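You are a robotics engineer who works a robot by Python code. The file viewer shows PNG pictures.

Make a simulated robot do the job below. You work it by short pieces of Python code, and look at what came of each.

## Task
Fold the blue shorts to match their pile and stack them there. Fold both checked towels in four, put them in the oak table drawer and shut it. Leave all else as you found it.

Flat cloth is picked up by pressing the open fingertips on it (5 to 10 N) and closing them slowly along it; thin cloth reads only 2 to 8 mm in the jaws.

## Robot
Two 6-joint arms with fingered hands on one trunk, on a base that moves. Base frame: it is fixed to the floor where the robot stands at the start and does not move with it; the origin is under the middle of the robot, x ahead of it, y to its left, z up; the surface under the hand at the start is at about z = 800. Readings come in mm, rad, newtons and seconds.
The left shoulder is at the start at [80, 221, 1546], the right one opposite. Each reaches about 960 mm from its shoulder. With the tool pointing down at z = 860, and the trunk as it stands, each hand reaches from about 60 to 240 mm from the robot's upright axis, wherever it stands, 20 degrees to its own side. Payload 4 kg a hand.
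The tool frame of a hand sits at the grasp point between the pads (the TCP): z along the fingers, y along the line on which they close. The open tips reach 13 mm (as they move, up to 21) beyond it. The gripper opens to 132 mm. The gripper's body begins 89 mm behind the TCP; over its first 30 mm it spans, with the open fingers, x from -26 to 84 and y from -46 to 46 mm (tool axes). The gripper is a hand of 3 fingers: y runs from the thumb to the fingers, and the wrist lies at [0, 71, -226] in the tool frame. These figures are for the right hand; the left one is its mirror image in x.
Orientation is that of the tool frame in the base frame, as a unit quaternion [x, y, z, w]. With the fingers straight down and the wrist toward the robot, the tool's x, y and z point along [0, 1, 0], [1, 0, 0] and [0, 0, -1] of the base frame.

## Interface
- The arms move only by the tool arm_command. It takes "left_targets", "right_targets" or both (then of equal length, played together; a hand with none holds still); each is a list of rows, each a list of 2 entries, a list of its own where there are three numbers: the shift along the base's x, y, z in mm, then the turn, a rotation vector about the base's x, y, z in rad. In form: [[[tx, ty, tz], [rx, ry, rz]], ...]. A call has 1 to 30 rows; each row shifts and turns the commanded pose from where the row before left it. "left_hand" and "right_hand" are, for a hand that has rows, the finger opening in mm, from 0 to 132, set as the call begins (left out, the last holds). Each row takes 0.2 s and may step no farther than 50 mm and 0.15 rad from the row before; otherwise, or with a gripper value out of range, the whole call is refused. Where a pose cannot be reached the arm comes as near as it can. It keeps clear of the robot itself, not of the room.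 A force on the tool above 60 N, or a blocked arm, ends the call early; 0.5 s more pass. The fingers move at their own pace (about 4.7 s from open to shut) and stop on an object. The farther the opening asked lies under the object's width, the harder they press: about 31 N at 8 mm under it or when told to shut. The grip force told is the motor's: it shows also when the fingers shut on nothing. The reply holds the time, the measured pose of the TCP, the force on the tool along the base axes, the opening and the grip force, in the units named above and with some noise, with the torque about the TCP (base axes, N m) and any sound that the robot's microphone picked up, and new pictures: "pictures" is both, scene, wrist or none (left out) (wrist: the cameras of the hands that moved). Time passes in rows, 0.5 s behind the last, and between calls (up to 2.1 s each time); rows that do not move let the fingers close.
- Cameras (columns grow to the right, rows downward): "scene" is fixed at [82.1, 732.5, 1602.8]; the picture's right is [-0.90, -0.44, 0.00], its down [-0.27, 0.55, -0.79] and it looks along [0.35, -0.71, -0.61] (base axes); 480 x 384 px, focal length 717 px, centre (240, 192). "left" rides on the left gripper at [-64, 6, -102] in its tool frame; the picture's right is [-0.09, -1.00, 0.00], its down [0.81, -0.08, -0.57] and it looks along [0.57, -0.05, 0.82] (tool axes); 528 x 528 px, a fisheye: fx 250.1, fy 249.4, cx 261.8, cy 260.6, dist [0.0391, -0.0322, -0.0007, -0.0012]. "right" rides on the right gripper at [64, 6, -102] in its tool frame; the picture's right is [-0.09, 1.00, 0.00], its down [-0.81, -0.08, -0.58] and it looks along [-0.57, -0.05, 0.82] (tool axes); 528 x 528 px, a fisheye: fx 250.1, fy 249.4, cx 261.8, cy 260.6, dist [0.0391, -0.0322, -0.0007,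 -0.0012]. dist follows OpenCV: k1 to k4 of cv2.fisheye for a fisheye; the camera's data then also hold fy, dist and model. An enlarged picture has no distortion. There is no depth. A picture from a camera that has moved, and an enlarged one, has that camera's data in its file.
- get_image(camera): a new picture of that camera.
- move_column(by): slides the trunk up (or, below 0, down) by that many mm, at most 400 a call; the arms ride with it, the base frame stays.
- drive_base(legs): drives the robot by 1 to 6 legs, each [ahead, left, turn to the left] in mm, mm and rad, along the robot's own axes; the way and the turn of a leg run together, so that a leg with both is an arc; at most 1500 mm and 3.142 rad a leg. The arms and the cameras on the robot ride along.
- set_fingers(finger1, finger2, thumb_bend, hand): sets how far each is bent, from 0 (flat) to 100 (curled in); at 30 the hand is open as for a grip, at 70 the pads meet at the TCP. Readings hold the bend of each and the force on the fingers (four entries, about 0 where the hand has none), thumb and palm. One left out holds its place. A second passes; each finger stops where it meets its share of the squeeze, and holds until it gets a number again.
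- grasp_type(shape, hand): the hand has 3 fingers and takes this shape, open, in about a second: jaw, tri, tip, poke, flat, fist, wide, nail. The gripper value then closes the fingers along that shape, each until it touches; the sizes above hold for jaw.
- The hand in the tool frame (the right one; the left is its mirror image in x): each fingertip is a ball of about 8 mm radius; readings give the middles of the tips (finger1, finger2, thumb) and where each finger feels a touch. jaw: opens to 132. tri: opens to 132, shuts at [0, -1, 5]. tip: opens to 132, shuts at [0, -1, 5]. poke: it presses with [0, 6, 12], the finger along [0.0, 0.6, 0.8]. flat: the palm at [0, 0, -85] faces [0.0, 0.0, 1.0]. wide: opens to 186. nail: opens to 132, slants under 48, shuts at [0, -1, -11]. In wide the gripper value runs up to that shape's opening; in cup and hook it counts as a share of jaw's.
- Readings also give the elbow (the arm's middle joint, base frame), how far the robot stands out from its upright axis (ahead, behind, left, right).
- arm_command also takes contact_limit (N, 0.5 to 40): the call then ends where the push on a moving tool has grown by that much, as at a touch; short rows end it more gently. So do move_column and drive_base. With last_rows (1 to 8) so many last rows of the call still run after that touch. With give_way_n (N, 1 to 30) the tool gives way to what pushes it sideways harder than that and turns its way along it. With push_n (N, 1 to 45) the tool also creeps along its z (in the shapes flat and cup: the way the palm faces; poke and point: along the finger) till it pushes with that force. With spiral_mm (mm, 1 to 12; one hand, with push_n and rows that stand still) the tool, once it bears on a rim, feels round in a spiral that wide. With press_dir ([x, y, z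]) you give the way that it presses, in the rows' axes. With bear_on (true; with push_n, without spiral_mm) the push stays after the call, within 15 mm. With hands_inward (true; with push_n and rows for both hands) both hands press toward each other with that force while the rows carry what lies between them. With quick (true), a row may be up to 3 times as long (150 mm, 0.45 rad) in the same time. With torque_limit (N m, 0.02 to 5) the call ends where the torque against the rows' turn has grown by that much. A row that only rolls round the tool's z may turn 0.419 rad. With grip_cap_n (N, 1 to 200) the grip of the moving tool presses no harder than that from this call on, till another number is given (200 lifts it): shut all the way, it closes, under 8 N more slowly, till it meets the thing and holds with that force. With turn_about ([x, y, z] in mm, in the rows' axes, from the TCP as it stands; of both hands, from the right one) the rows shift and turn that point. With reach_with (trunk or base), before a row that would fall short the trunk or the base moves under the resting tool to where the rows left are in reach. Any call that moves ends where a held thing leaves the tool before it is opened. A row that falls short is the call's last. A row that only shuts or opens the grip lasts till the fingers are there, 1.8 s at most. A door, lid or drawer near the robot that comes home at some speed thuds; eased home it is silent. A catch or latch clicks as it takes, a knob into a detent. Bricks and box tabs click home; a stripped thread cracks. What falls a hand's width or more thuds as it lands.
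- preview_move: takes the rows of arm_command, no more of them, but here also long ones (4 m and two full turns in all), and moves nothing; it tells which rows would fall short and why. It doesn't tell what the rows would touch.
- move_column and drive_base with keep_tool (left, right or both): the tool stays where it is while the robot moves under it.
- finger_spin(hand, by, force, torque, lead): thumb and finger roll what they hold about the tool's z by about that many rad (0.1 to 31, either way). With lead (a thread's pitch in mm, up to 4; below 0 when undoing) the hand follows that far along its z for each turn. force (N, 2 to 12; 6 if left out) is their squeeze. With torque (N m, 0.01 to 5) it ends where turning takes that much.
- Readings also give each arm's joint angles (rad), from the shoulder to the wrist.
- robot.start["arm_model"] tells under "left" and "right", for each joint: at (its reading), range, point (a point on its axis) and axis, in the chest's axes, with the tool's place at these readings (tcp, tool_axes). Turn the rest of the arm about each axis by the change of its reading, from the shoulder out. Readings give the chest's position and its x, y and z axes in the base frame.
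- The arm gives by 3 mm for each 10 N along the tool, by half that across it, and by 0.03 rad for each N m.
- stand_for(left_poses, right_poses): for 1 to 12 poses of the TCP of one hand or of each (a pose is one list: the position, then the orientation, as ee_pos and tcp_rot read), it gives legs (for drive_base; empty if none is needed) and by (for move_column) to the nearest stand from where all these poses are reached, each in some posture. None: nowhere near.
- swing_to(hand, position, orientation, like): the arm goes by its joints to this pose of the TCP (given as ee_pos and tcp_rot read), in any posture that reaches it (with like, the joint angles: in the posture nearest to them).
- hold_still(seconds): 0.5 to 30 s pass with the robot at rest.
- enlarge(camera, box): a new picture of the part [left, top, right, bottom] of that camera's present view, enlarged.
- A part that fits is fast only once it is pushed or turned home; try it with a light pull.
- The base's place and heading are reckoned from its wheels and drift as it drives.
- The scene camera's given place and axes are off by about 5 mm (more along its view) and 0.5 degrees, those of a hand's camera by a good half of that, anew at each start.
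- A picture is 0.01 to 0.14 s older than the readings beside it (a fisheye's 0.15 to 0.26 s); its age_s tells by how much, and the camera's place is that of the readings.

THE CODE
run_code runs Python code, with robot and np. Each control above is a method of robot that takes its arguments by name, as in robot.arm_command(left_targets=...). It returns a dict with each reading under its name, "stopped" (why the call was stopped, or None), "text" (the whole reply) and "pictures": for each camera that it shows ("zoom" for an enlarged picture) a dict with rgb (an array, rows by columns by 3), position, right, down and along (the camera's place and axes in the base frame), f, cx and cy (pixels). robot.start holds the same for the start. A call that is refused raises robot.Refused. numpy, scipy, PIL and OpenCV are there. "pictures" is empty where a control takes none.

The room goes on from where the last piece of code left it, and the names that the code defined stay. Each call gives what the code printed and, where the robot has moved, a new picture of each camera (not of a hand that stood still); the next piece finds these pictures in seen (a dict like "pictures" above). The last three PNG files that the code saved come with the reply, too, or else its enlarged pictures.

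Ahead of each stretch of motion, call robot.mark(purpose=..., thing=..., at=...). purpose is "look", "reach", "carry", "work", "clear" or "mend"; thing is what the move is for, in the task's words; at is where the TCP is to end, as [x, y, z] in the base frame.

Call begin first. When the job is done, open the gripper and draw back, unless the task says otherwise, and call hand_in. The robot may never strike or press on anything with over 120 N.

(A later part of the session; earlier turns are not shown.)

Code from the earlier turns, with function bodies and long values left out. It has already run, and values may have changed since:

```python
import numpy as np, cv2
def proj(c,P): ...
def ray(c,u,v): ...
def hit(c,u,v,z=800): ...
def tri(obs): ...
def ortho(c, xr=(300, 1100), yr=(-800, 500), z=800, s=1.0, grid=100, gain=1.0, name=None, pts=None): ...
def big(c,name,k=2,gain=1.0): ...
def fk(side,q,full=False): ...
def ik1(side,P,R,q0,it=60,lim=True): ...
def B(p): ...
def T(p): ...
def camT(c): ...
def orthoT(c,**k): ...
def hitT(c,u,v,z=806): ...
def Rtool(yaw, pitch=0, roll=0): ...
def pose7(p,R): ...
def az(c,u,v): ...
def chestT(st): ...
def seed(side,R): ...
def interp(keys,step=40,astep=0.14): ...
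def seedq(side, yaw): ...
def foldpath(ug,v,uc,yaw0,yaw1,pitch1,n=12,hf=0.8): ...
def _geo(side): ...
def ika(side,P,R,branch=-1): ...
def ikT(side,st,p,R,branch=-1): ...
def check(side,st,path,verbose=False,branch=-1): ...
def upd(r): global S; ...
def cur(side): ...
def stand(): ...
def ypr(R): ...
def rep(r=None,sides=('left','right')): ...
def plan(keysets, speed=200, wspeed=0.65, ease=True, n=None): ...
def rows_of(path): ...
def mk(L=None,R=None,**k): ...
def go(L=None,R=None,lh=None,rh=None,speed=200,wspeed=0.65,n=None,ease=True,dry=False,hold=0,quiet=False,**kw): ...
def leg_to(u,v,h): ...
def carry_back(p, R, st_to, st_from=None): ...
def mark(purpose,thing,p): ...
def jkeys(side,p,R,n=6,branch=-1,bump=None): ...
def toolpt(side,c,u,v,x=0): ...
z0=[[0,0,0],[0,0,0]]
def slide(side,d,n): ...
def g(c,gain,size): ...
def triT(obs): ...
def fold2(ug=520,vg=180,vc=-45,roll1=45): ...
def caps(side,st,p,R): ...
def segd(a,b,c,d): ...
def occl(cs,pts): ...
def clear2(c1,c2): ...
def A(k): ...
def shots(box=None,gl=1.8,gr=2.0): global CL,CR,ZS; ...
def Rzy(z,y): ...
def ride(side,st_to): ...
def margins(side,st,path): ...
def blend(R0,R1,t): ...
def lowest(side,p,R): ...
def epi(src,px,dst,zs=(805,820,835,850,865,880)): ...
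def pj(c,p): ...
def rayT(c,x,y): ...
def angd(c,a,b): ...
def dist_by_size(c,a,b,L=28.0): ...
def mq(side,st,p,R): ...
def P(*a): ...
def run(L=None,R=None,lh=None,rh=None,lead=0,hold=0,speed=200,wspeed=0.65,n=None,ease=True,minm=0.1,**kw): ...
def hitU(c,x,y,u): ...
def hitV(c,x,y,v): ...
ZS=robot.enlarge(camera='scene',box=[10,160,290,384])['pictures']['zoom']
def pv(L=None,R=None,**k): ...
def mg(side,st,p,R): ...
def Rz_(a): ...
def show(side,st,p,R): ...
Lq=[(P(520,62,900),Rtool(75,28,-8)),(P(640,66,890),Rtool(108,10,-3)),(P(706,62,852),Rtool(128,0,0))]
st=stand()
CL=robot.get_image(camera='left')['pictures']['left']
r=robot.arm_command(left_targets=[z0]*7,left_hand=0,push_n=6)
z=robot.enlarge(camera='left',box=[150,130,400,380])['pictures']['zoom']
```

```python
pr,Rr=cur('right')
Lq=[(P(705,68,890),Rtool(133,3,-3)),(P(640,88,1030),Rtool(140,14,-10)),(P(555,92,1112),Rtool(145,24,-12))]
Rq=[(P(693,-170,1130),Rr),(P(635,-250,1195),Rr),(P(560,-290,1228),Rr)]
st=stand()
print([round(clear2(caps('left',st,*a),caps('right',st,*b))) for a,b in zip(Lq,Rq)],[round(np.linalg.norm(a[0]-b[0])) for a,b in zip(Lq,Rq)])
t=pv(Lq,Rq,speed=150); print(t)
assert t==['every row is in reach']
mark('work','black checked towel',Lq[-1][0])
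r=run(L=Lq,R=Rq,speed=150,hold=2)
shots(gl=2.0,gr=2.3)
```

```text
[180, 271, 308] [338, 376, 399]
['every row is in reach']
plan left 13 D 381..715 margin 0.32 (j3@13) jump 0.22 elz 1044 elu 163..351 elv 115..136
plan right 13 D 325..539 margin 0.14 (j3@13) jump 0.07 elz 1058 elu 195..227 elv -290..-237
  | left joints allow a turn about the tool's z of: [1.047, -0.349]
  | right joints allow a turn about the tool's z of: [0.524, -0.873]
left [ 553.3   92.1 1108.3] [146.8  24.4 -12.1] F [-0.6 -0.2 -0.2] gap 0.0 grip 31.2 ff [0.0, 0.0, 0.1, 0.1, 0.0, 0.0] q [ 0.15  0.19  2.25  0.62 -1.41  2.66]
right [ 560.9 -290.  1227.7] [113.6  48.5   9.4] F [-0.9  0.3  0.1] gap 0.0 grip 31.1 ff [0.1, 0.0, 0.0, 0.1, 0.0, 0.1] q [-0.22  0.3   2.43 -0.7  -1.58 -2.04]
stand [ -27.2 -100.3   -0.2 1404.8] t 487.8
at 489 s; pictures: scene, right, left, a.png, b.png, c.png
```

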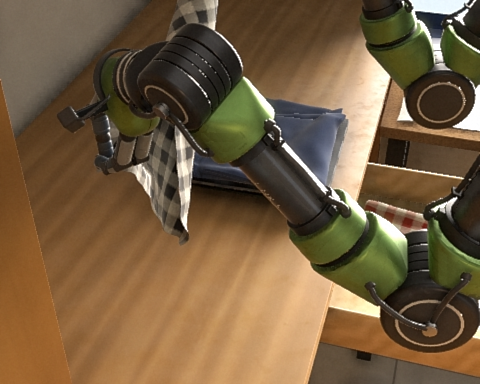

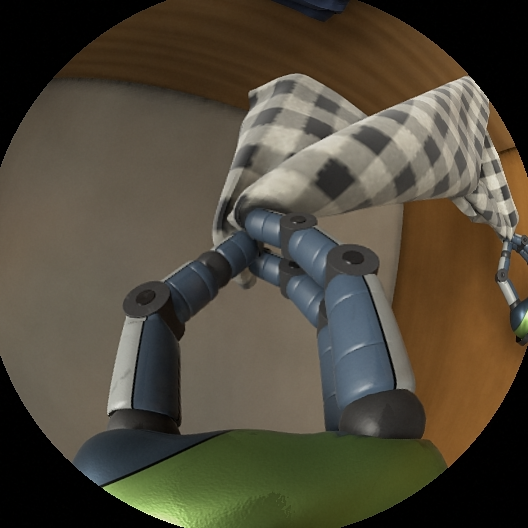

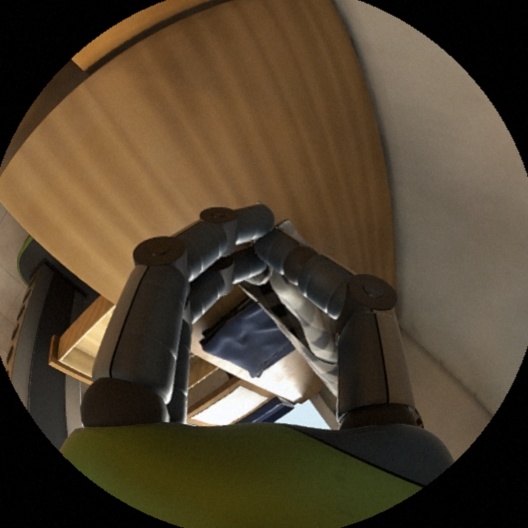

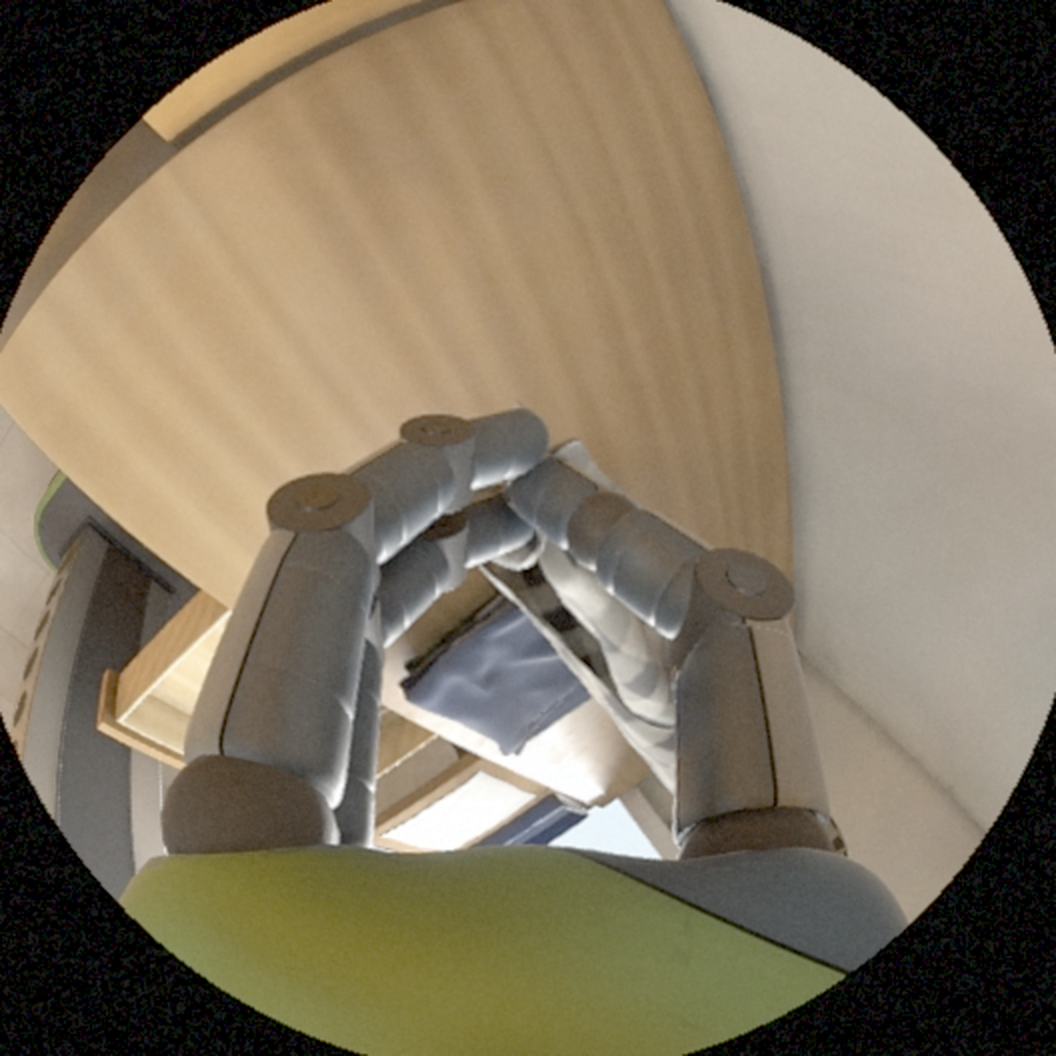

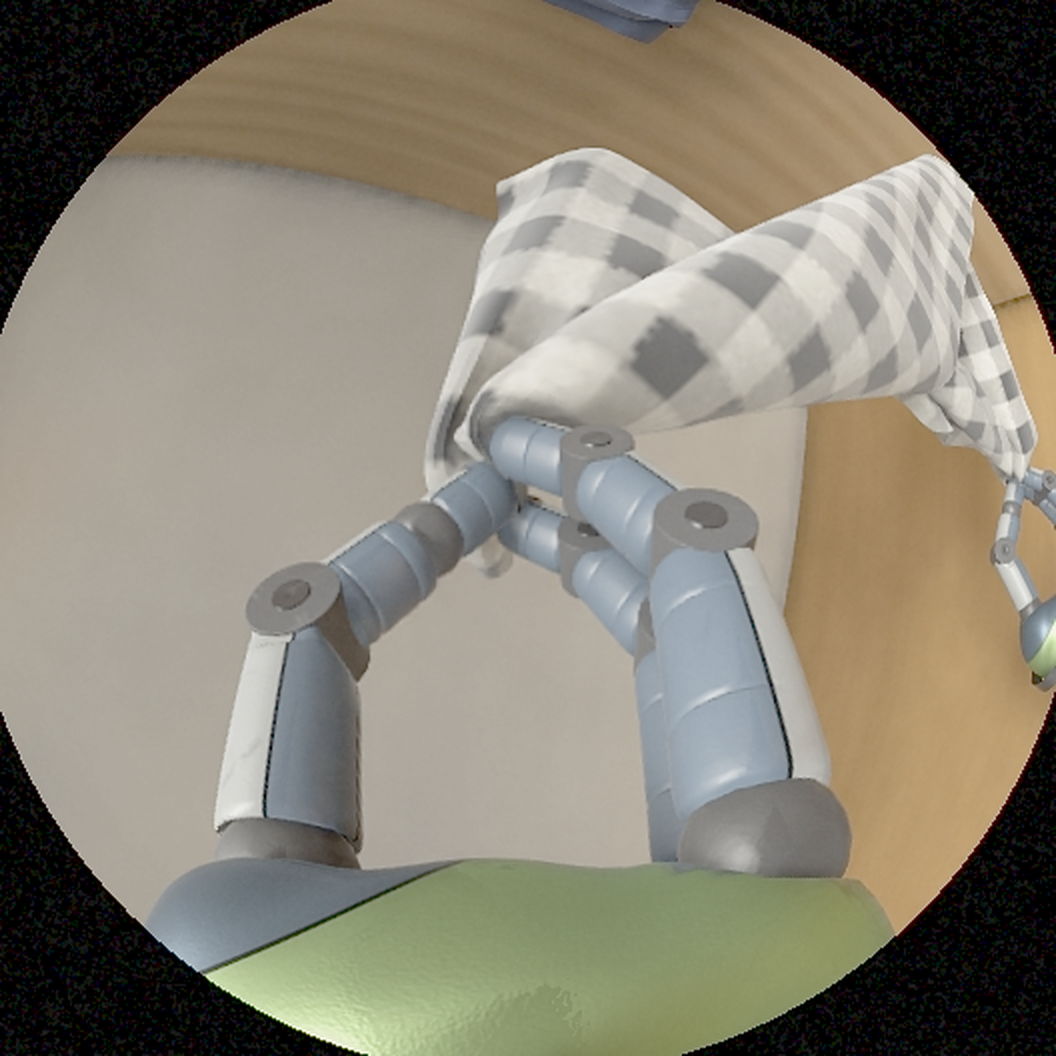

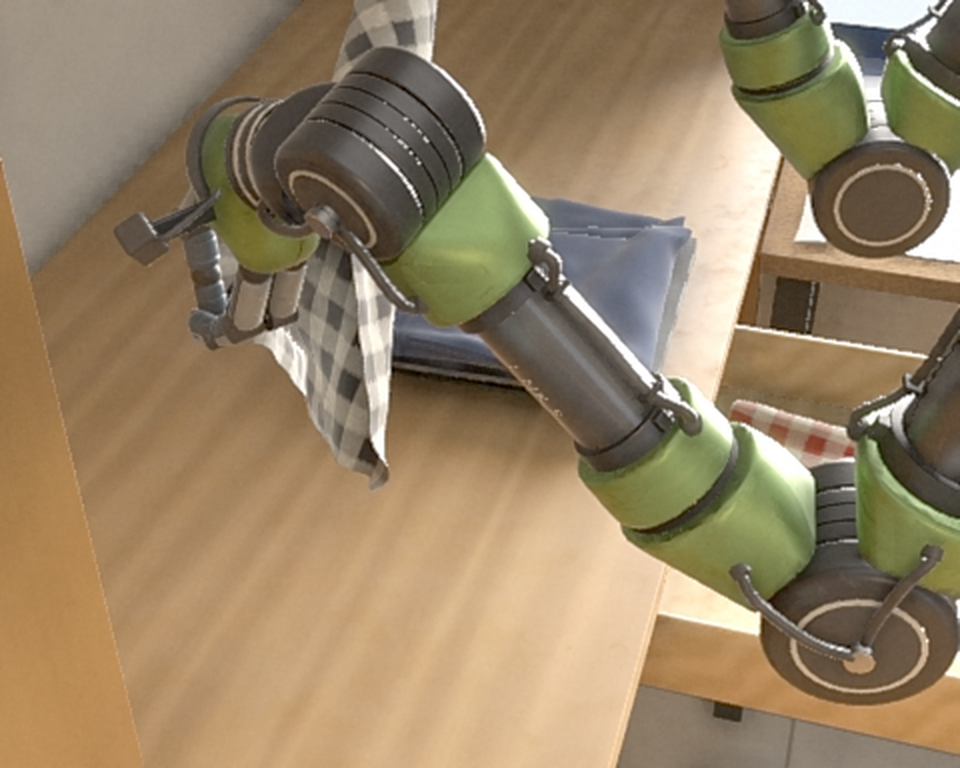

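```python
z=robot.enlarge(camera='scene',box=[120,140,250,255])['pictures']['zoom']; ZB12=z
big(z,'a.png',2,1.8)
z=robot.enlarge(camera='right',box=[400,50,528,250])['pictures']['zoom']; ZB13=z
big(z,'b.png',2,2.0)
z=robot.enlarge(camera='left',box=[210,230,370,420])['pictures']['zoom']; ZB14=z
big(z,'c.png',2,2.0)
print(triT([(ZS,372/2,490/2),(CL,482/2,567/2)]),triT([(ZS,372/2,490/2),(CR,930/2,155/2)]))
```

```text
(array([522.6, -95.6, 873.6]), array([32.3, 32.3])) (array([524.5, -46.4, 878.2]), array([9., 9.]))
at 489 s; pictures: a.png, b.png, c.png
```

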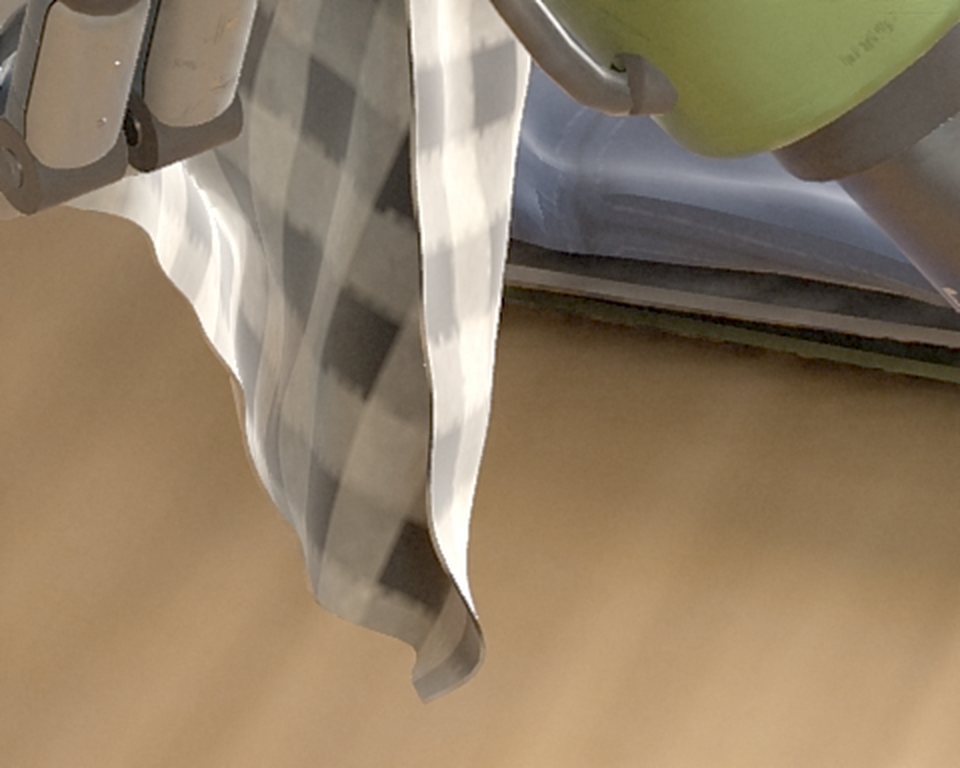

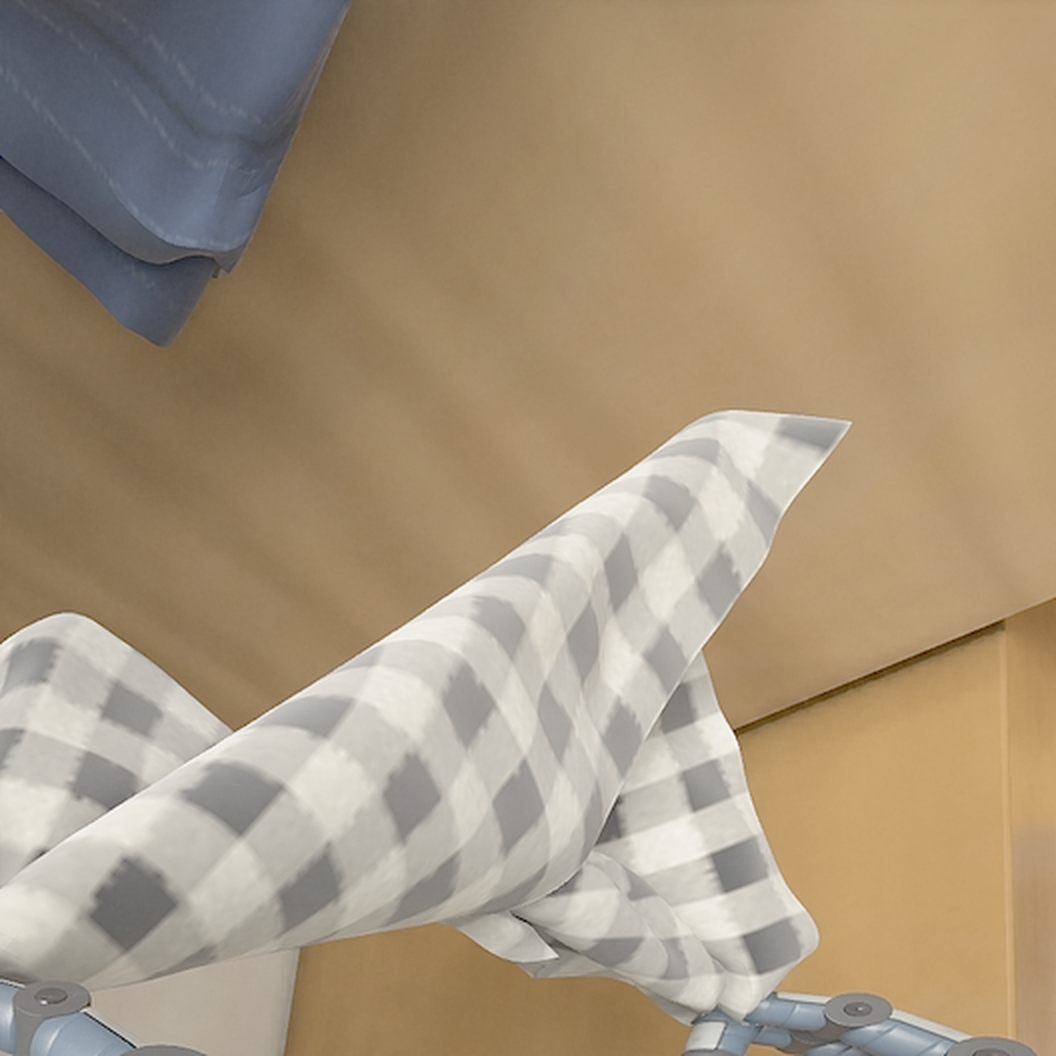

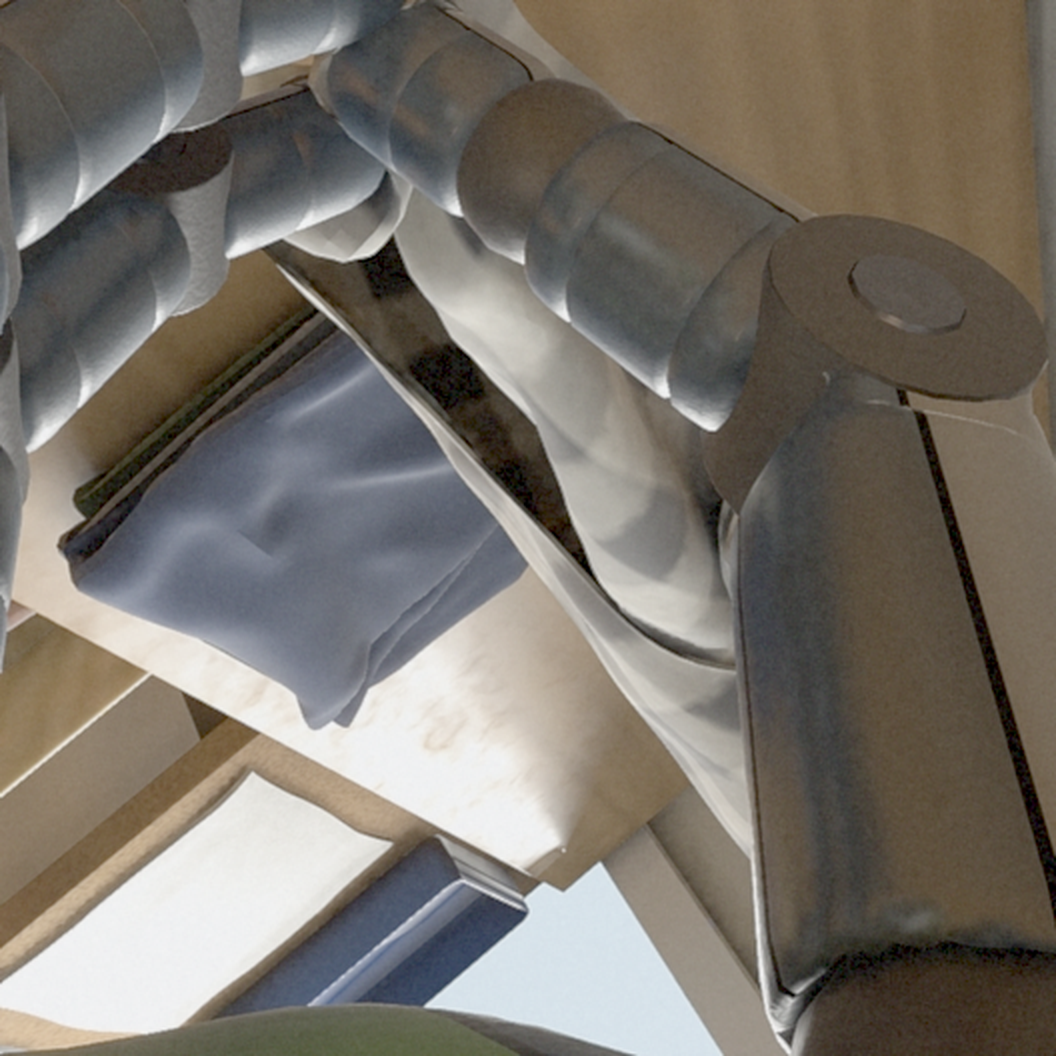

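```python
print(triT([(ZB12,423/2,700/2),(ZB13,850/2,422/2)]))
print(triT([(ZB12,483/2,645/2),(ZB13,830/2,450/2)]))
print(triT([(ZB12,410/2,640/2),(ZB13,720/2,412/2)]))
for k in range(3):
    zz=robot.enlarge(camera='scene',box=[150,200,230,264])['pictures']['zoom']
    big(zz,'abc'[k]+'.png',1,1.8)
```

```text
(array([512.8, -16.2, 901.1]), array([5.2, 5.2]))
(array([508.5, -24.3, 914.4]), array([2., 2.]))
(array([531.6, -48.5, 887.8]), array([2.7, 2.7]))
at 489 s; pictures: a.png, b.png, c.png
```

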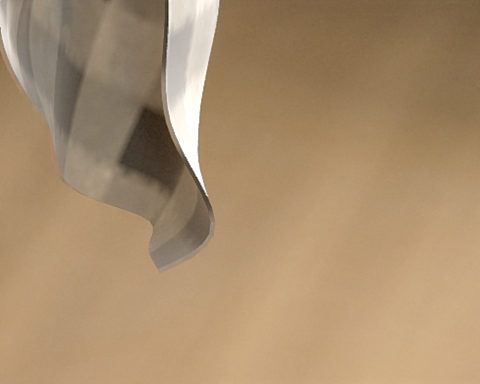

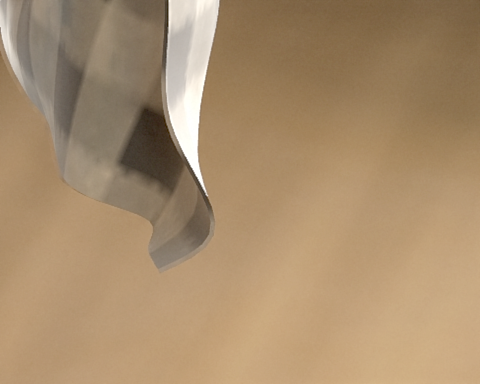

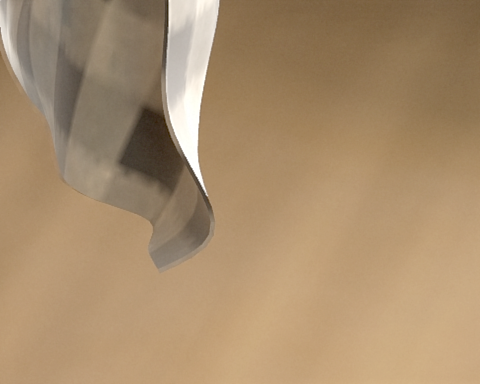

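```python
pl,Rl=cur('left'); pr,Rr=cur('right')
Lq=[(P(520,88,1050),Rtool(144,18,-12)),(P(528,60,1003),Rtool(143,16,-12)),(P(565,15,957),Rtool(143,16,-12)),(P(660,28,948),Rtool(145,18,-8)),(P(742,68,950),Rtool(147,20,-4))]
Rq=[(P(640,-270,1168),Rr),(P(662,-298,1123),Rr),(P(695,-343,1065),Rr),(P(758,-302,990),Rtool(122,42,8)),(P(795,-228,905),Rtool(118,36,5))]
st=stand()
print([round(clear2(caps('left',st,*a),caps('right',st,*b))) for a,b in zip(Lq,Rq)],[round(np.linalg.norm(a[0]-b[0])) for a,b in zip(Lq,Rq)])
t=pv(Lq,Rq,speed=130); print(t)
assert t==['every row is in reach']
mark('work','black checked towel',Rq[-1][0])
r=run(L=Lq,R=Rq,speed=130,hold=1)
shots(gl=2.0,gr=2.3)
```

```text
[264, 264, 261, 213, 160] [396, 401, 396, 347, 304]
['every row is in reach']
plan left 19 D 374..616 margin 0.30 (j3@2) jump 0.08 elz 1031 elu 105..267 elv 111..134
plan right 19 D 326..687 margin 0.15 (j3@0) jump 0.15 elz 1052 elu 183..306 elv -317..-260
  | left joints allow a turn about the tool's z of: [5.585, -0.349]
  | right joints allow a turn about the tool's z of: [1.222, -1.047]
left [742.   68.3 950.2] [146.4  20.1  -4.4] F [-0.9 -0.6 -1.4] gap 0.0 grip 31.0 ff [0.0, 0.0, 0.1, 0.0, 0.0, 0.1] q [ 0.01  0.5   1.32  0.52 -0.9   2.4 ]
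right [ 795.  -227.9  904.8] [112.8  36.1   4.8] F [-0.2 -0.6  1.2] gap 0.0 grip 30.6 ff [0.0, 0.1, 0.0, 0.1, 0.0, 0.0] q [-0.24  0.66  0.86 -0.98 -0.96 -1.2 ]
stand [ -27.2 -100.3   -0.2 1404.8] t 493.3
at 493 s; pictures: scene, right, left, a.png, b.png, c.png
```

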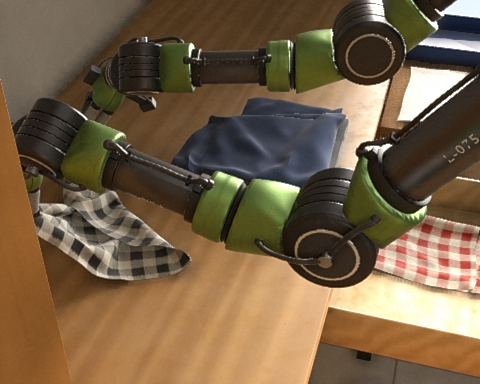

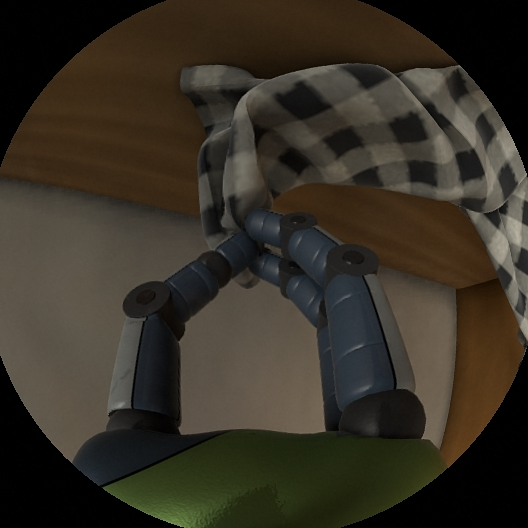

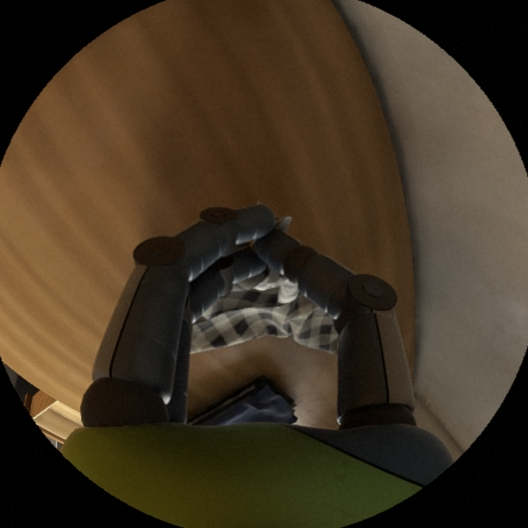

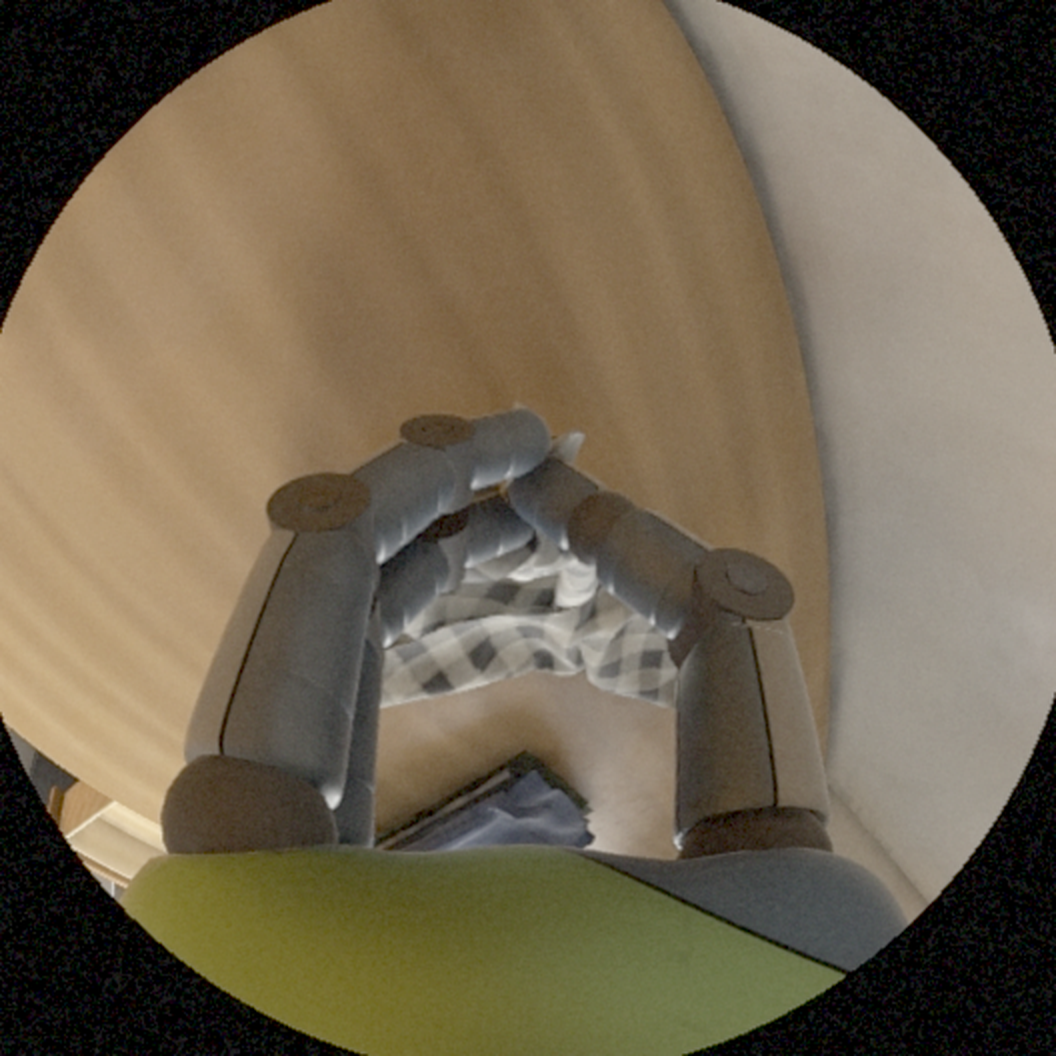

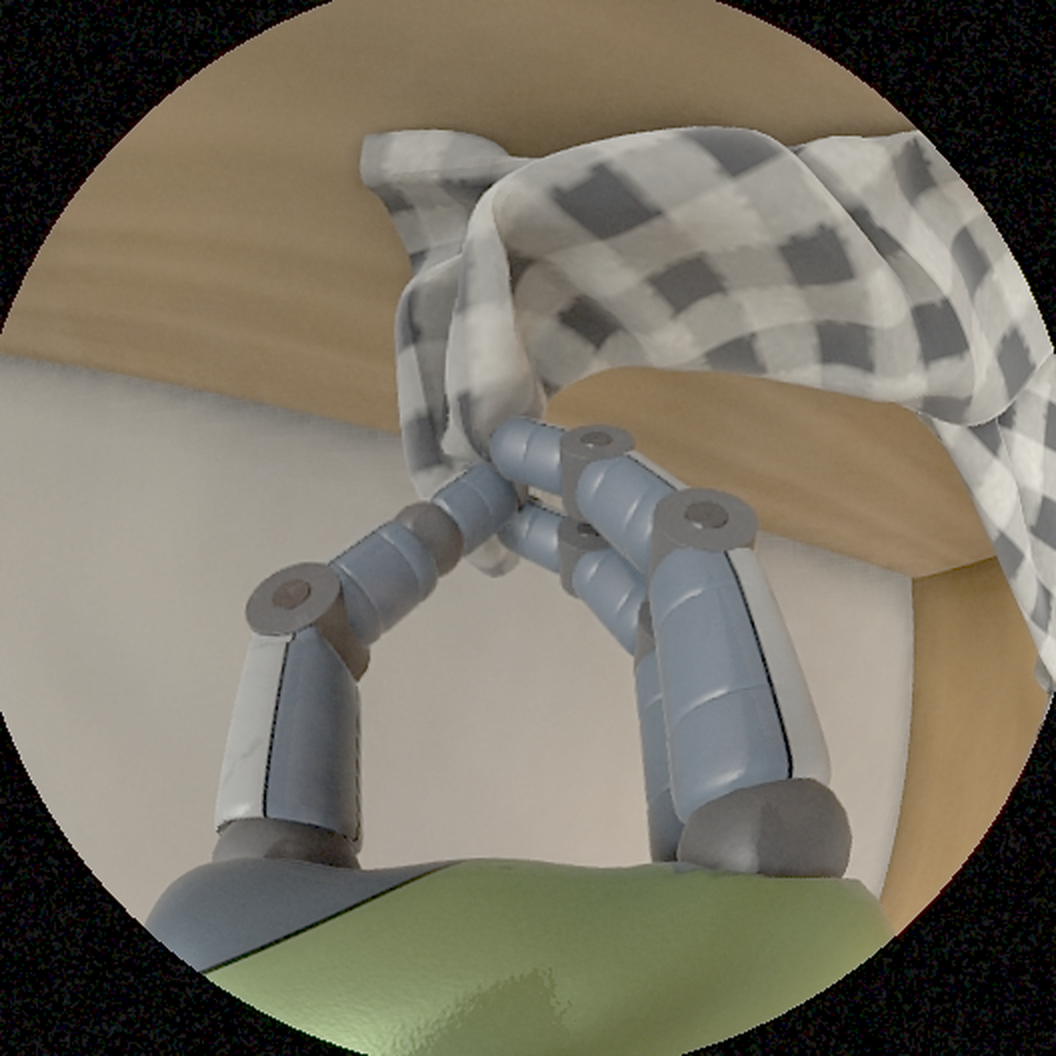

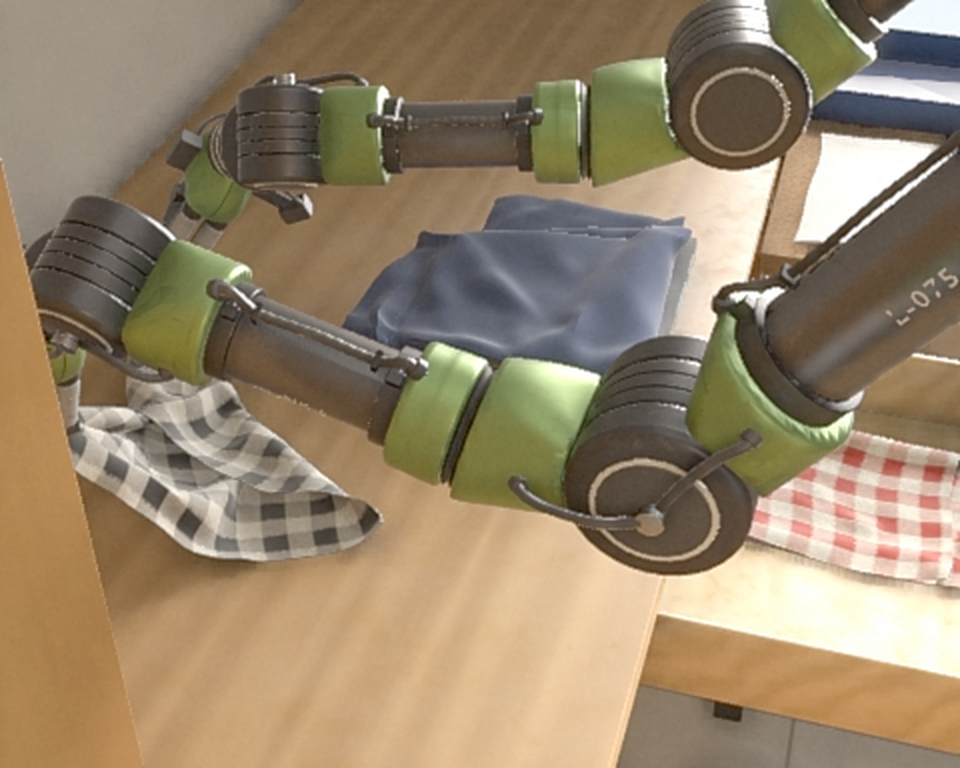

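```python
z=robot.enlarge(camera='scene',box=[100,215,200,295])['pictures']['zoom']; ZB15=z
big(z,'a.png',2,1.8)
z2=robot.enlarge(camera='scene',box=[25,170,205,314])['pictures']['zoom']; ZB16=z2
big(z2,'b.png',2,1.8)
orthoT(z2,xr=(480,780),yr=(-220,80),z=803,s=3,name='c.png',gain=1.8,grid=50)
```

```text
at 493 s; pictures: a.png, b.png, c.png
```

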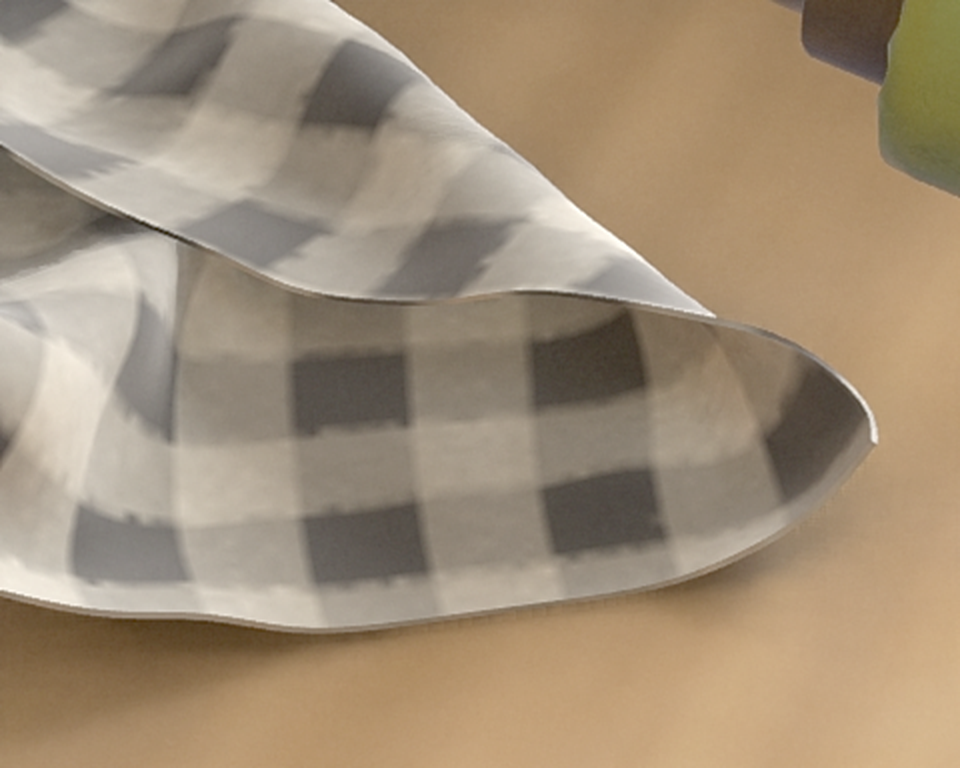

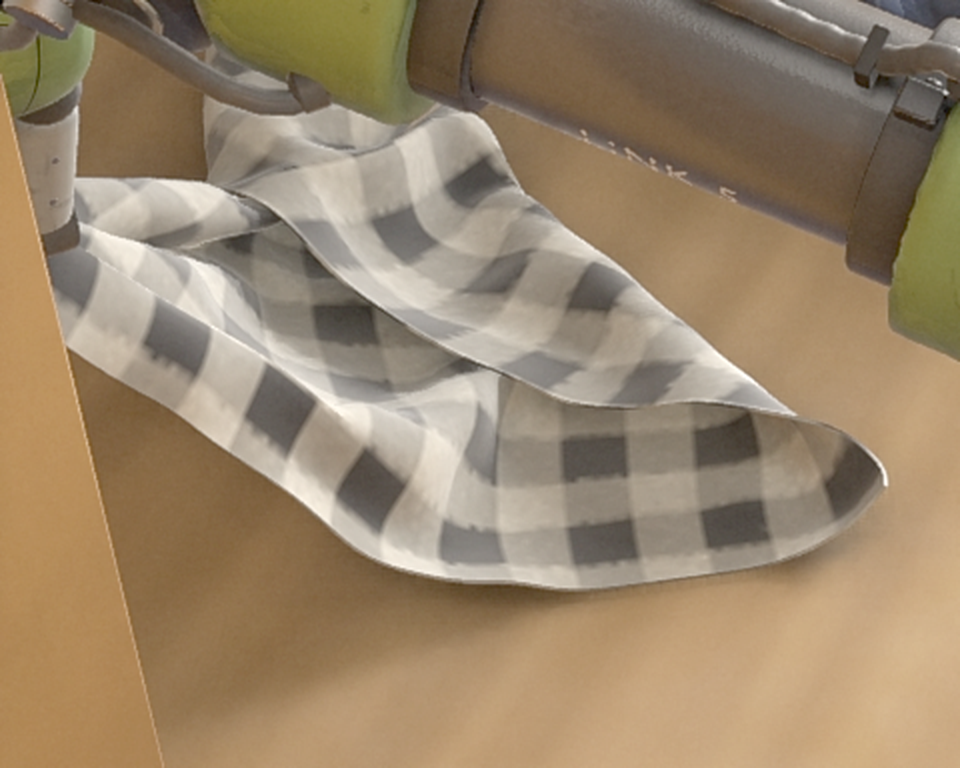

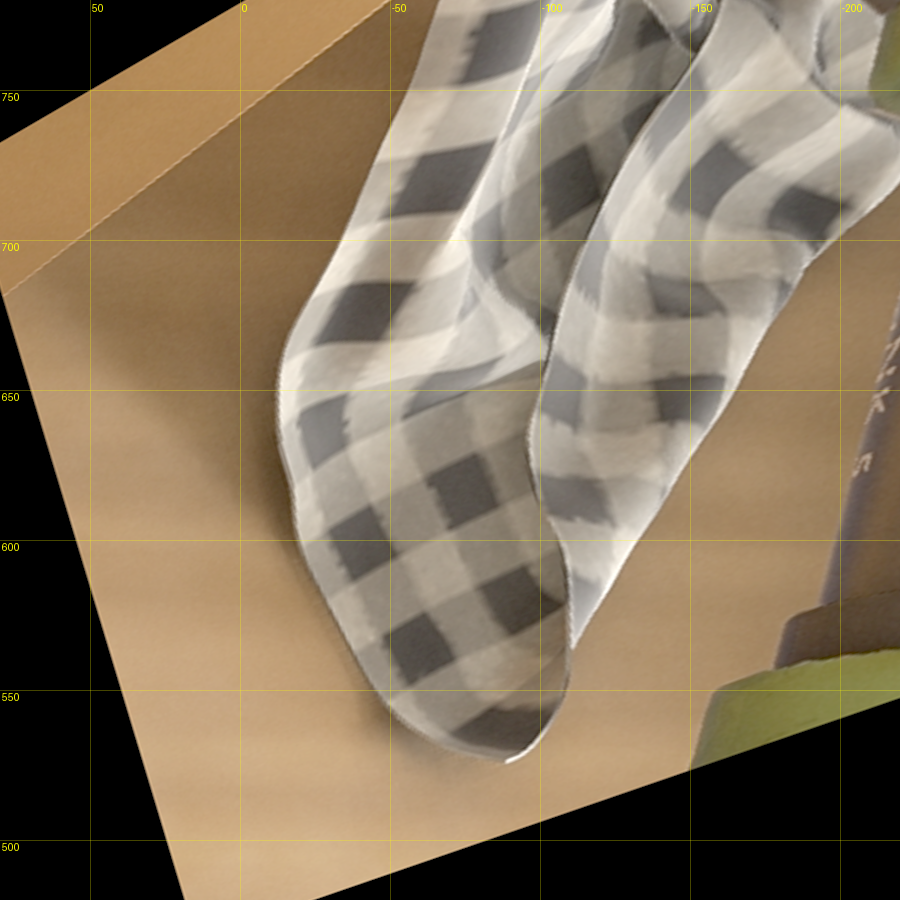

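```python
pr,Rr=cur('right'); st=stand()
Rq=[(pr-Rr[:,2]*45+np.array([0,0,5]),Rr),(P(660,-190,965),Rtool(140,24,0)),(P(545,-115,925),Rtool(165,10,-6)),(P(505,-78,885),Rtool(176,4,-10))]
print([round(clear2(caps('left',st,*cur('left')),caps('right',st,*k))) for k in Rq])
for y in (170,180,190):
    for ro in (0,-15,-30):
        R=Rtool(y,3,ro); show('right',st,P(512,-66,820),R); print('   clear',round(clear2(caps('left',st,*cur('left')),caps('right',st,P(512,-66,820),R))))
go(R=Rq,speed=190,dry=True,quiet=True)
```

```text
[172, 167, 97, 58]
r [512. -66. 820.] [170.   3.   0.] m 0.75 j 6 [-0.62  0.23  1.44 -0.55 -1.14 -2.25] D 590.0 el [ 150. -253. 1048.] wr [ 431.  -55. 1041.] short 1.0
   clear 91
r [512. -66. 820.] [171.   3. -15.] m 0.75 j 5 [-0.71  0.33  1.26 -0.77 -1.26 -2.24] D 625.0 el [ 171. -220. 1062.] wr [ 431.    2. 1030.] short 1.0
   clear 47
r [512. -66. 820.] [173.   4. -30.] m 0.66 j 5 [-0.78  0.46  0.98 -0.97 -1.35 -2.21] D 668.0 el [ 194. -181. 1086.] wr [ 431.   54. 1005.] short 1.0
   clear 30
r [512. -66. 820.] [180.   3.   0.] m 0.55 j 6 [-0.6   0.2   1.47 -0.45 -1.06 -2.45] D 584.0 el [ 145. -259. 1045.] wr [ 430.  -67. 1041.] short 1.0
   clear 102
r [512. -66. 820.] [-179.    3.  -15.] m 0.57 j 6 [-0.69  0.3   1.31 -0.68 -1.18 -2.43] D 616.0 el [ 165. -228. 1058.] wr [ 430.  -10. 1034.] short 1.0
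   clear 55
r [512. -66. 820.] [-178.    4.  -30.] m 0.6 j 6 [-0.77  0.43  1.06 -0.88 -1.28 -2.4 ] D 658.0 el [ 187. -191. 1079.] wr [ 430.   44. 1011.] short 1.0
   clear 31
r [512. -66. 820.] [-170.    3.    0.] m 0.33 j 6 [-0.57  0.19  1.49 -0.33 -0.99 -2.67] D 579.0 el [ 141. -265. 1044.] wr [ 431.  -79. 1041.] short 1.0
   clear 114
r [512. -66. 820.] [-170.    3.  -15.] m 0.37 j 6 [-0.67  0.28  1.34 -0.56 -1.12 -2.63] D 609.0 el [ 162. -235. 1055.] wr [ 431.  -21. 1037.] short 1.0
   clear 63
r [512. -66. 820.] [-170.    4.  -30.] m 0.4 j 6 [-0.76  0.4   1.11 -0.77 -1.22 -2.6 ] D 649.0 el [ 183. -199. 1074.] wr [ 431.   33. 1018.] short 1.0
   clear 33
plan right 12 rows D 533..687 margin 0.52 (j6@12) jump 0.20 elz 1049 elu 150..306 elv -268..-244
every row is in reach
right fingertips at the last pose, as now bent (base frame): [[509.0, -7.0, 881.0], [509.0, 17.0, 877.0], [519.0, 6.0, 882.0]]
at 493 s; pictures: scene
```

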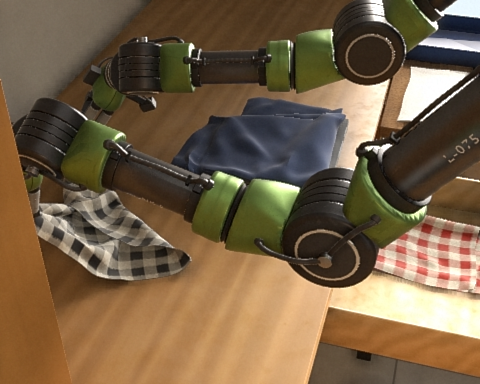

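```python
mark('reach','black checked towel',Rq[-1][0])
r=run(R=Rq,rh=36,lead=4,speed=190)
shots(box=[100,200,220,296],gl=2.0,gr=2.3)
```

```text
plan right 12 D 533..687 margin 0.52 (j6@12) jump 0.20 elz 1049 elu 150..306 elv -268..-244
  | right joints allow a turn about the tool's z of: [1.222, -0.349]
right [504.9 -78.2 885.7] [176.7   3.9 -10.2] F [0.2 0.1 0.4] gap 37.1 grip 0.2 ff [0.1, 0.0, 0.0, 0.0, 0.0, 0.0] q [-0.67  0.24  1.6  -0.62 -1.33 -2.48]
stand [ -27.2 -100.3   -0.2 1404.8] t 497.9
at 498 s; pictures: scene, right, a.png, b.png, c.png
```

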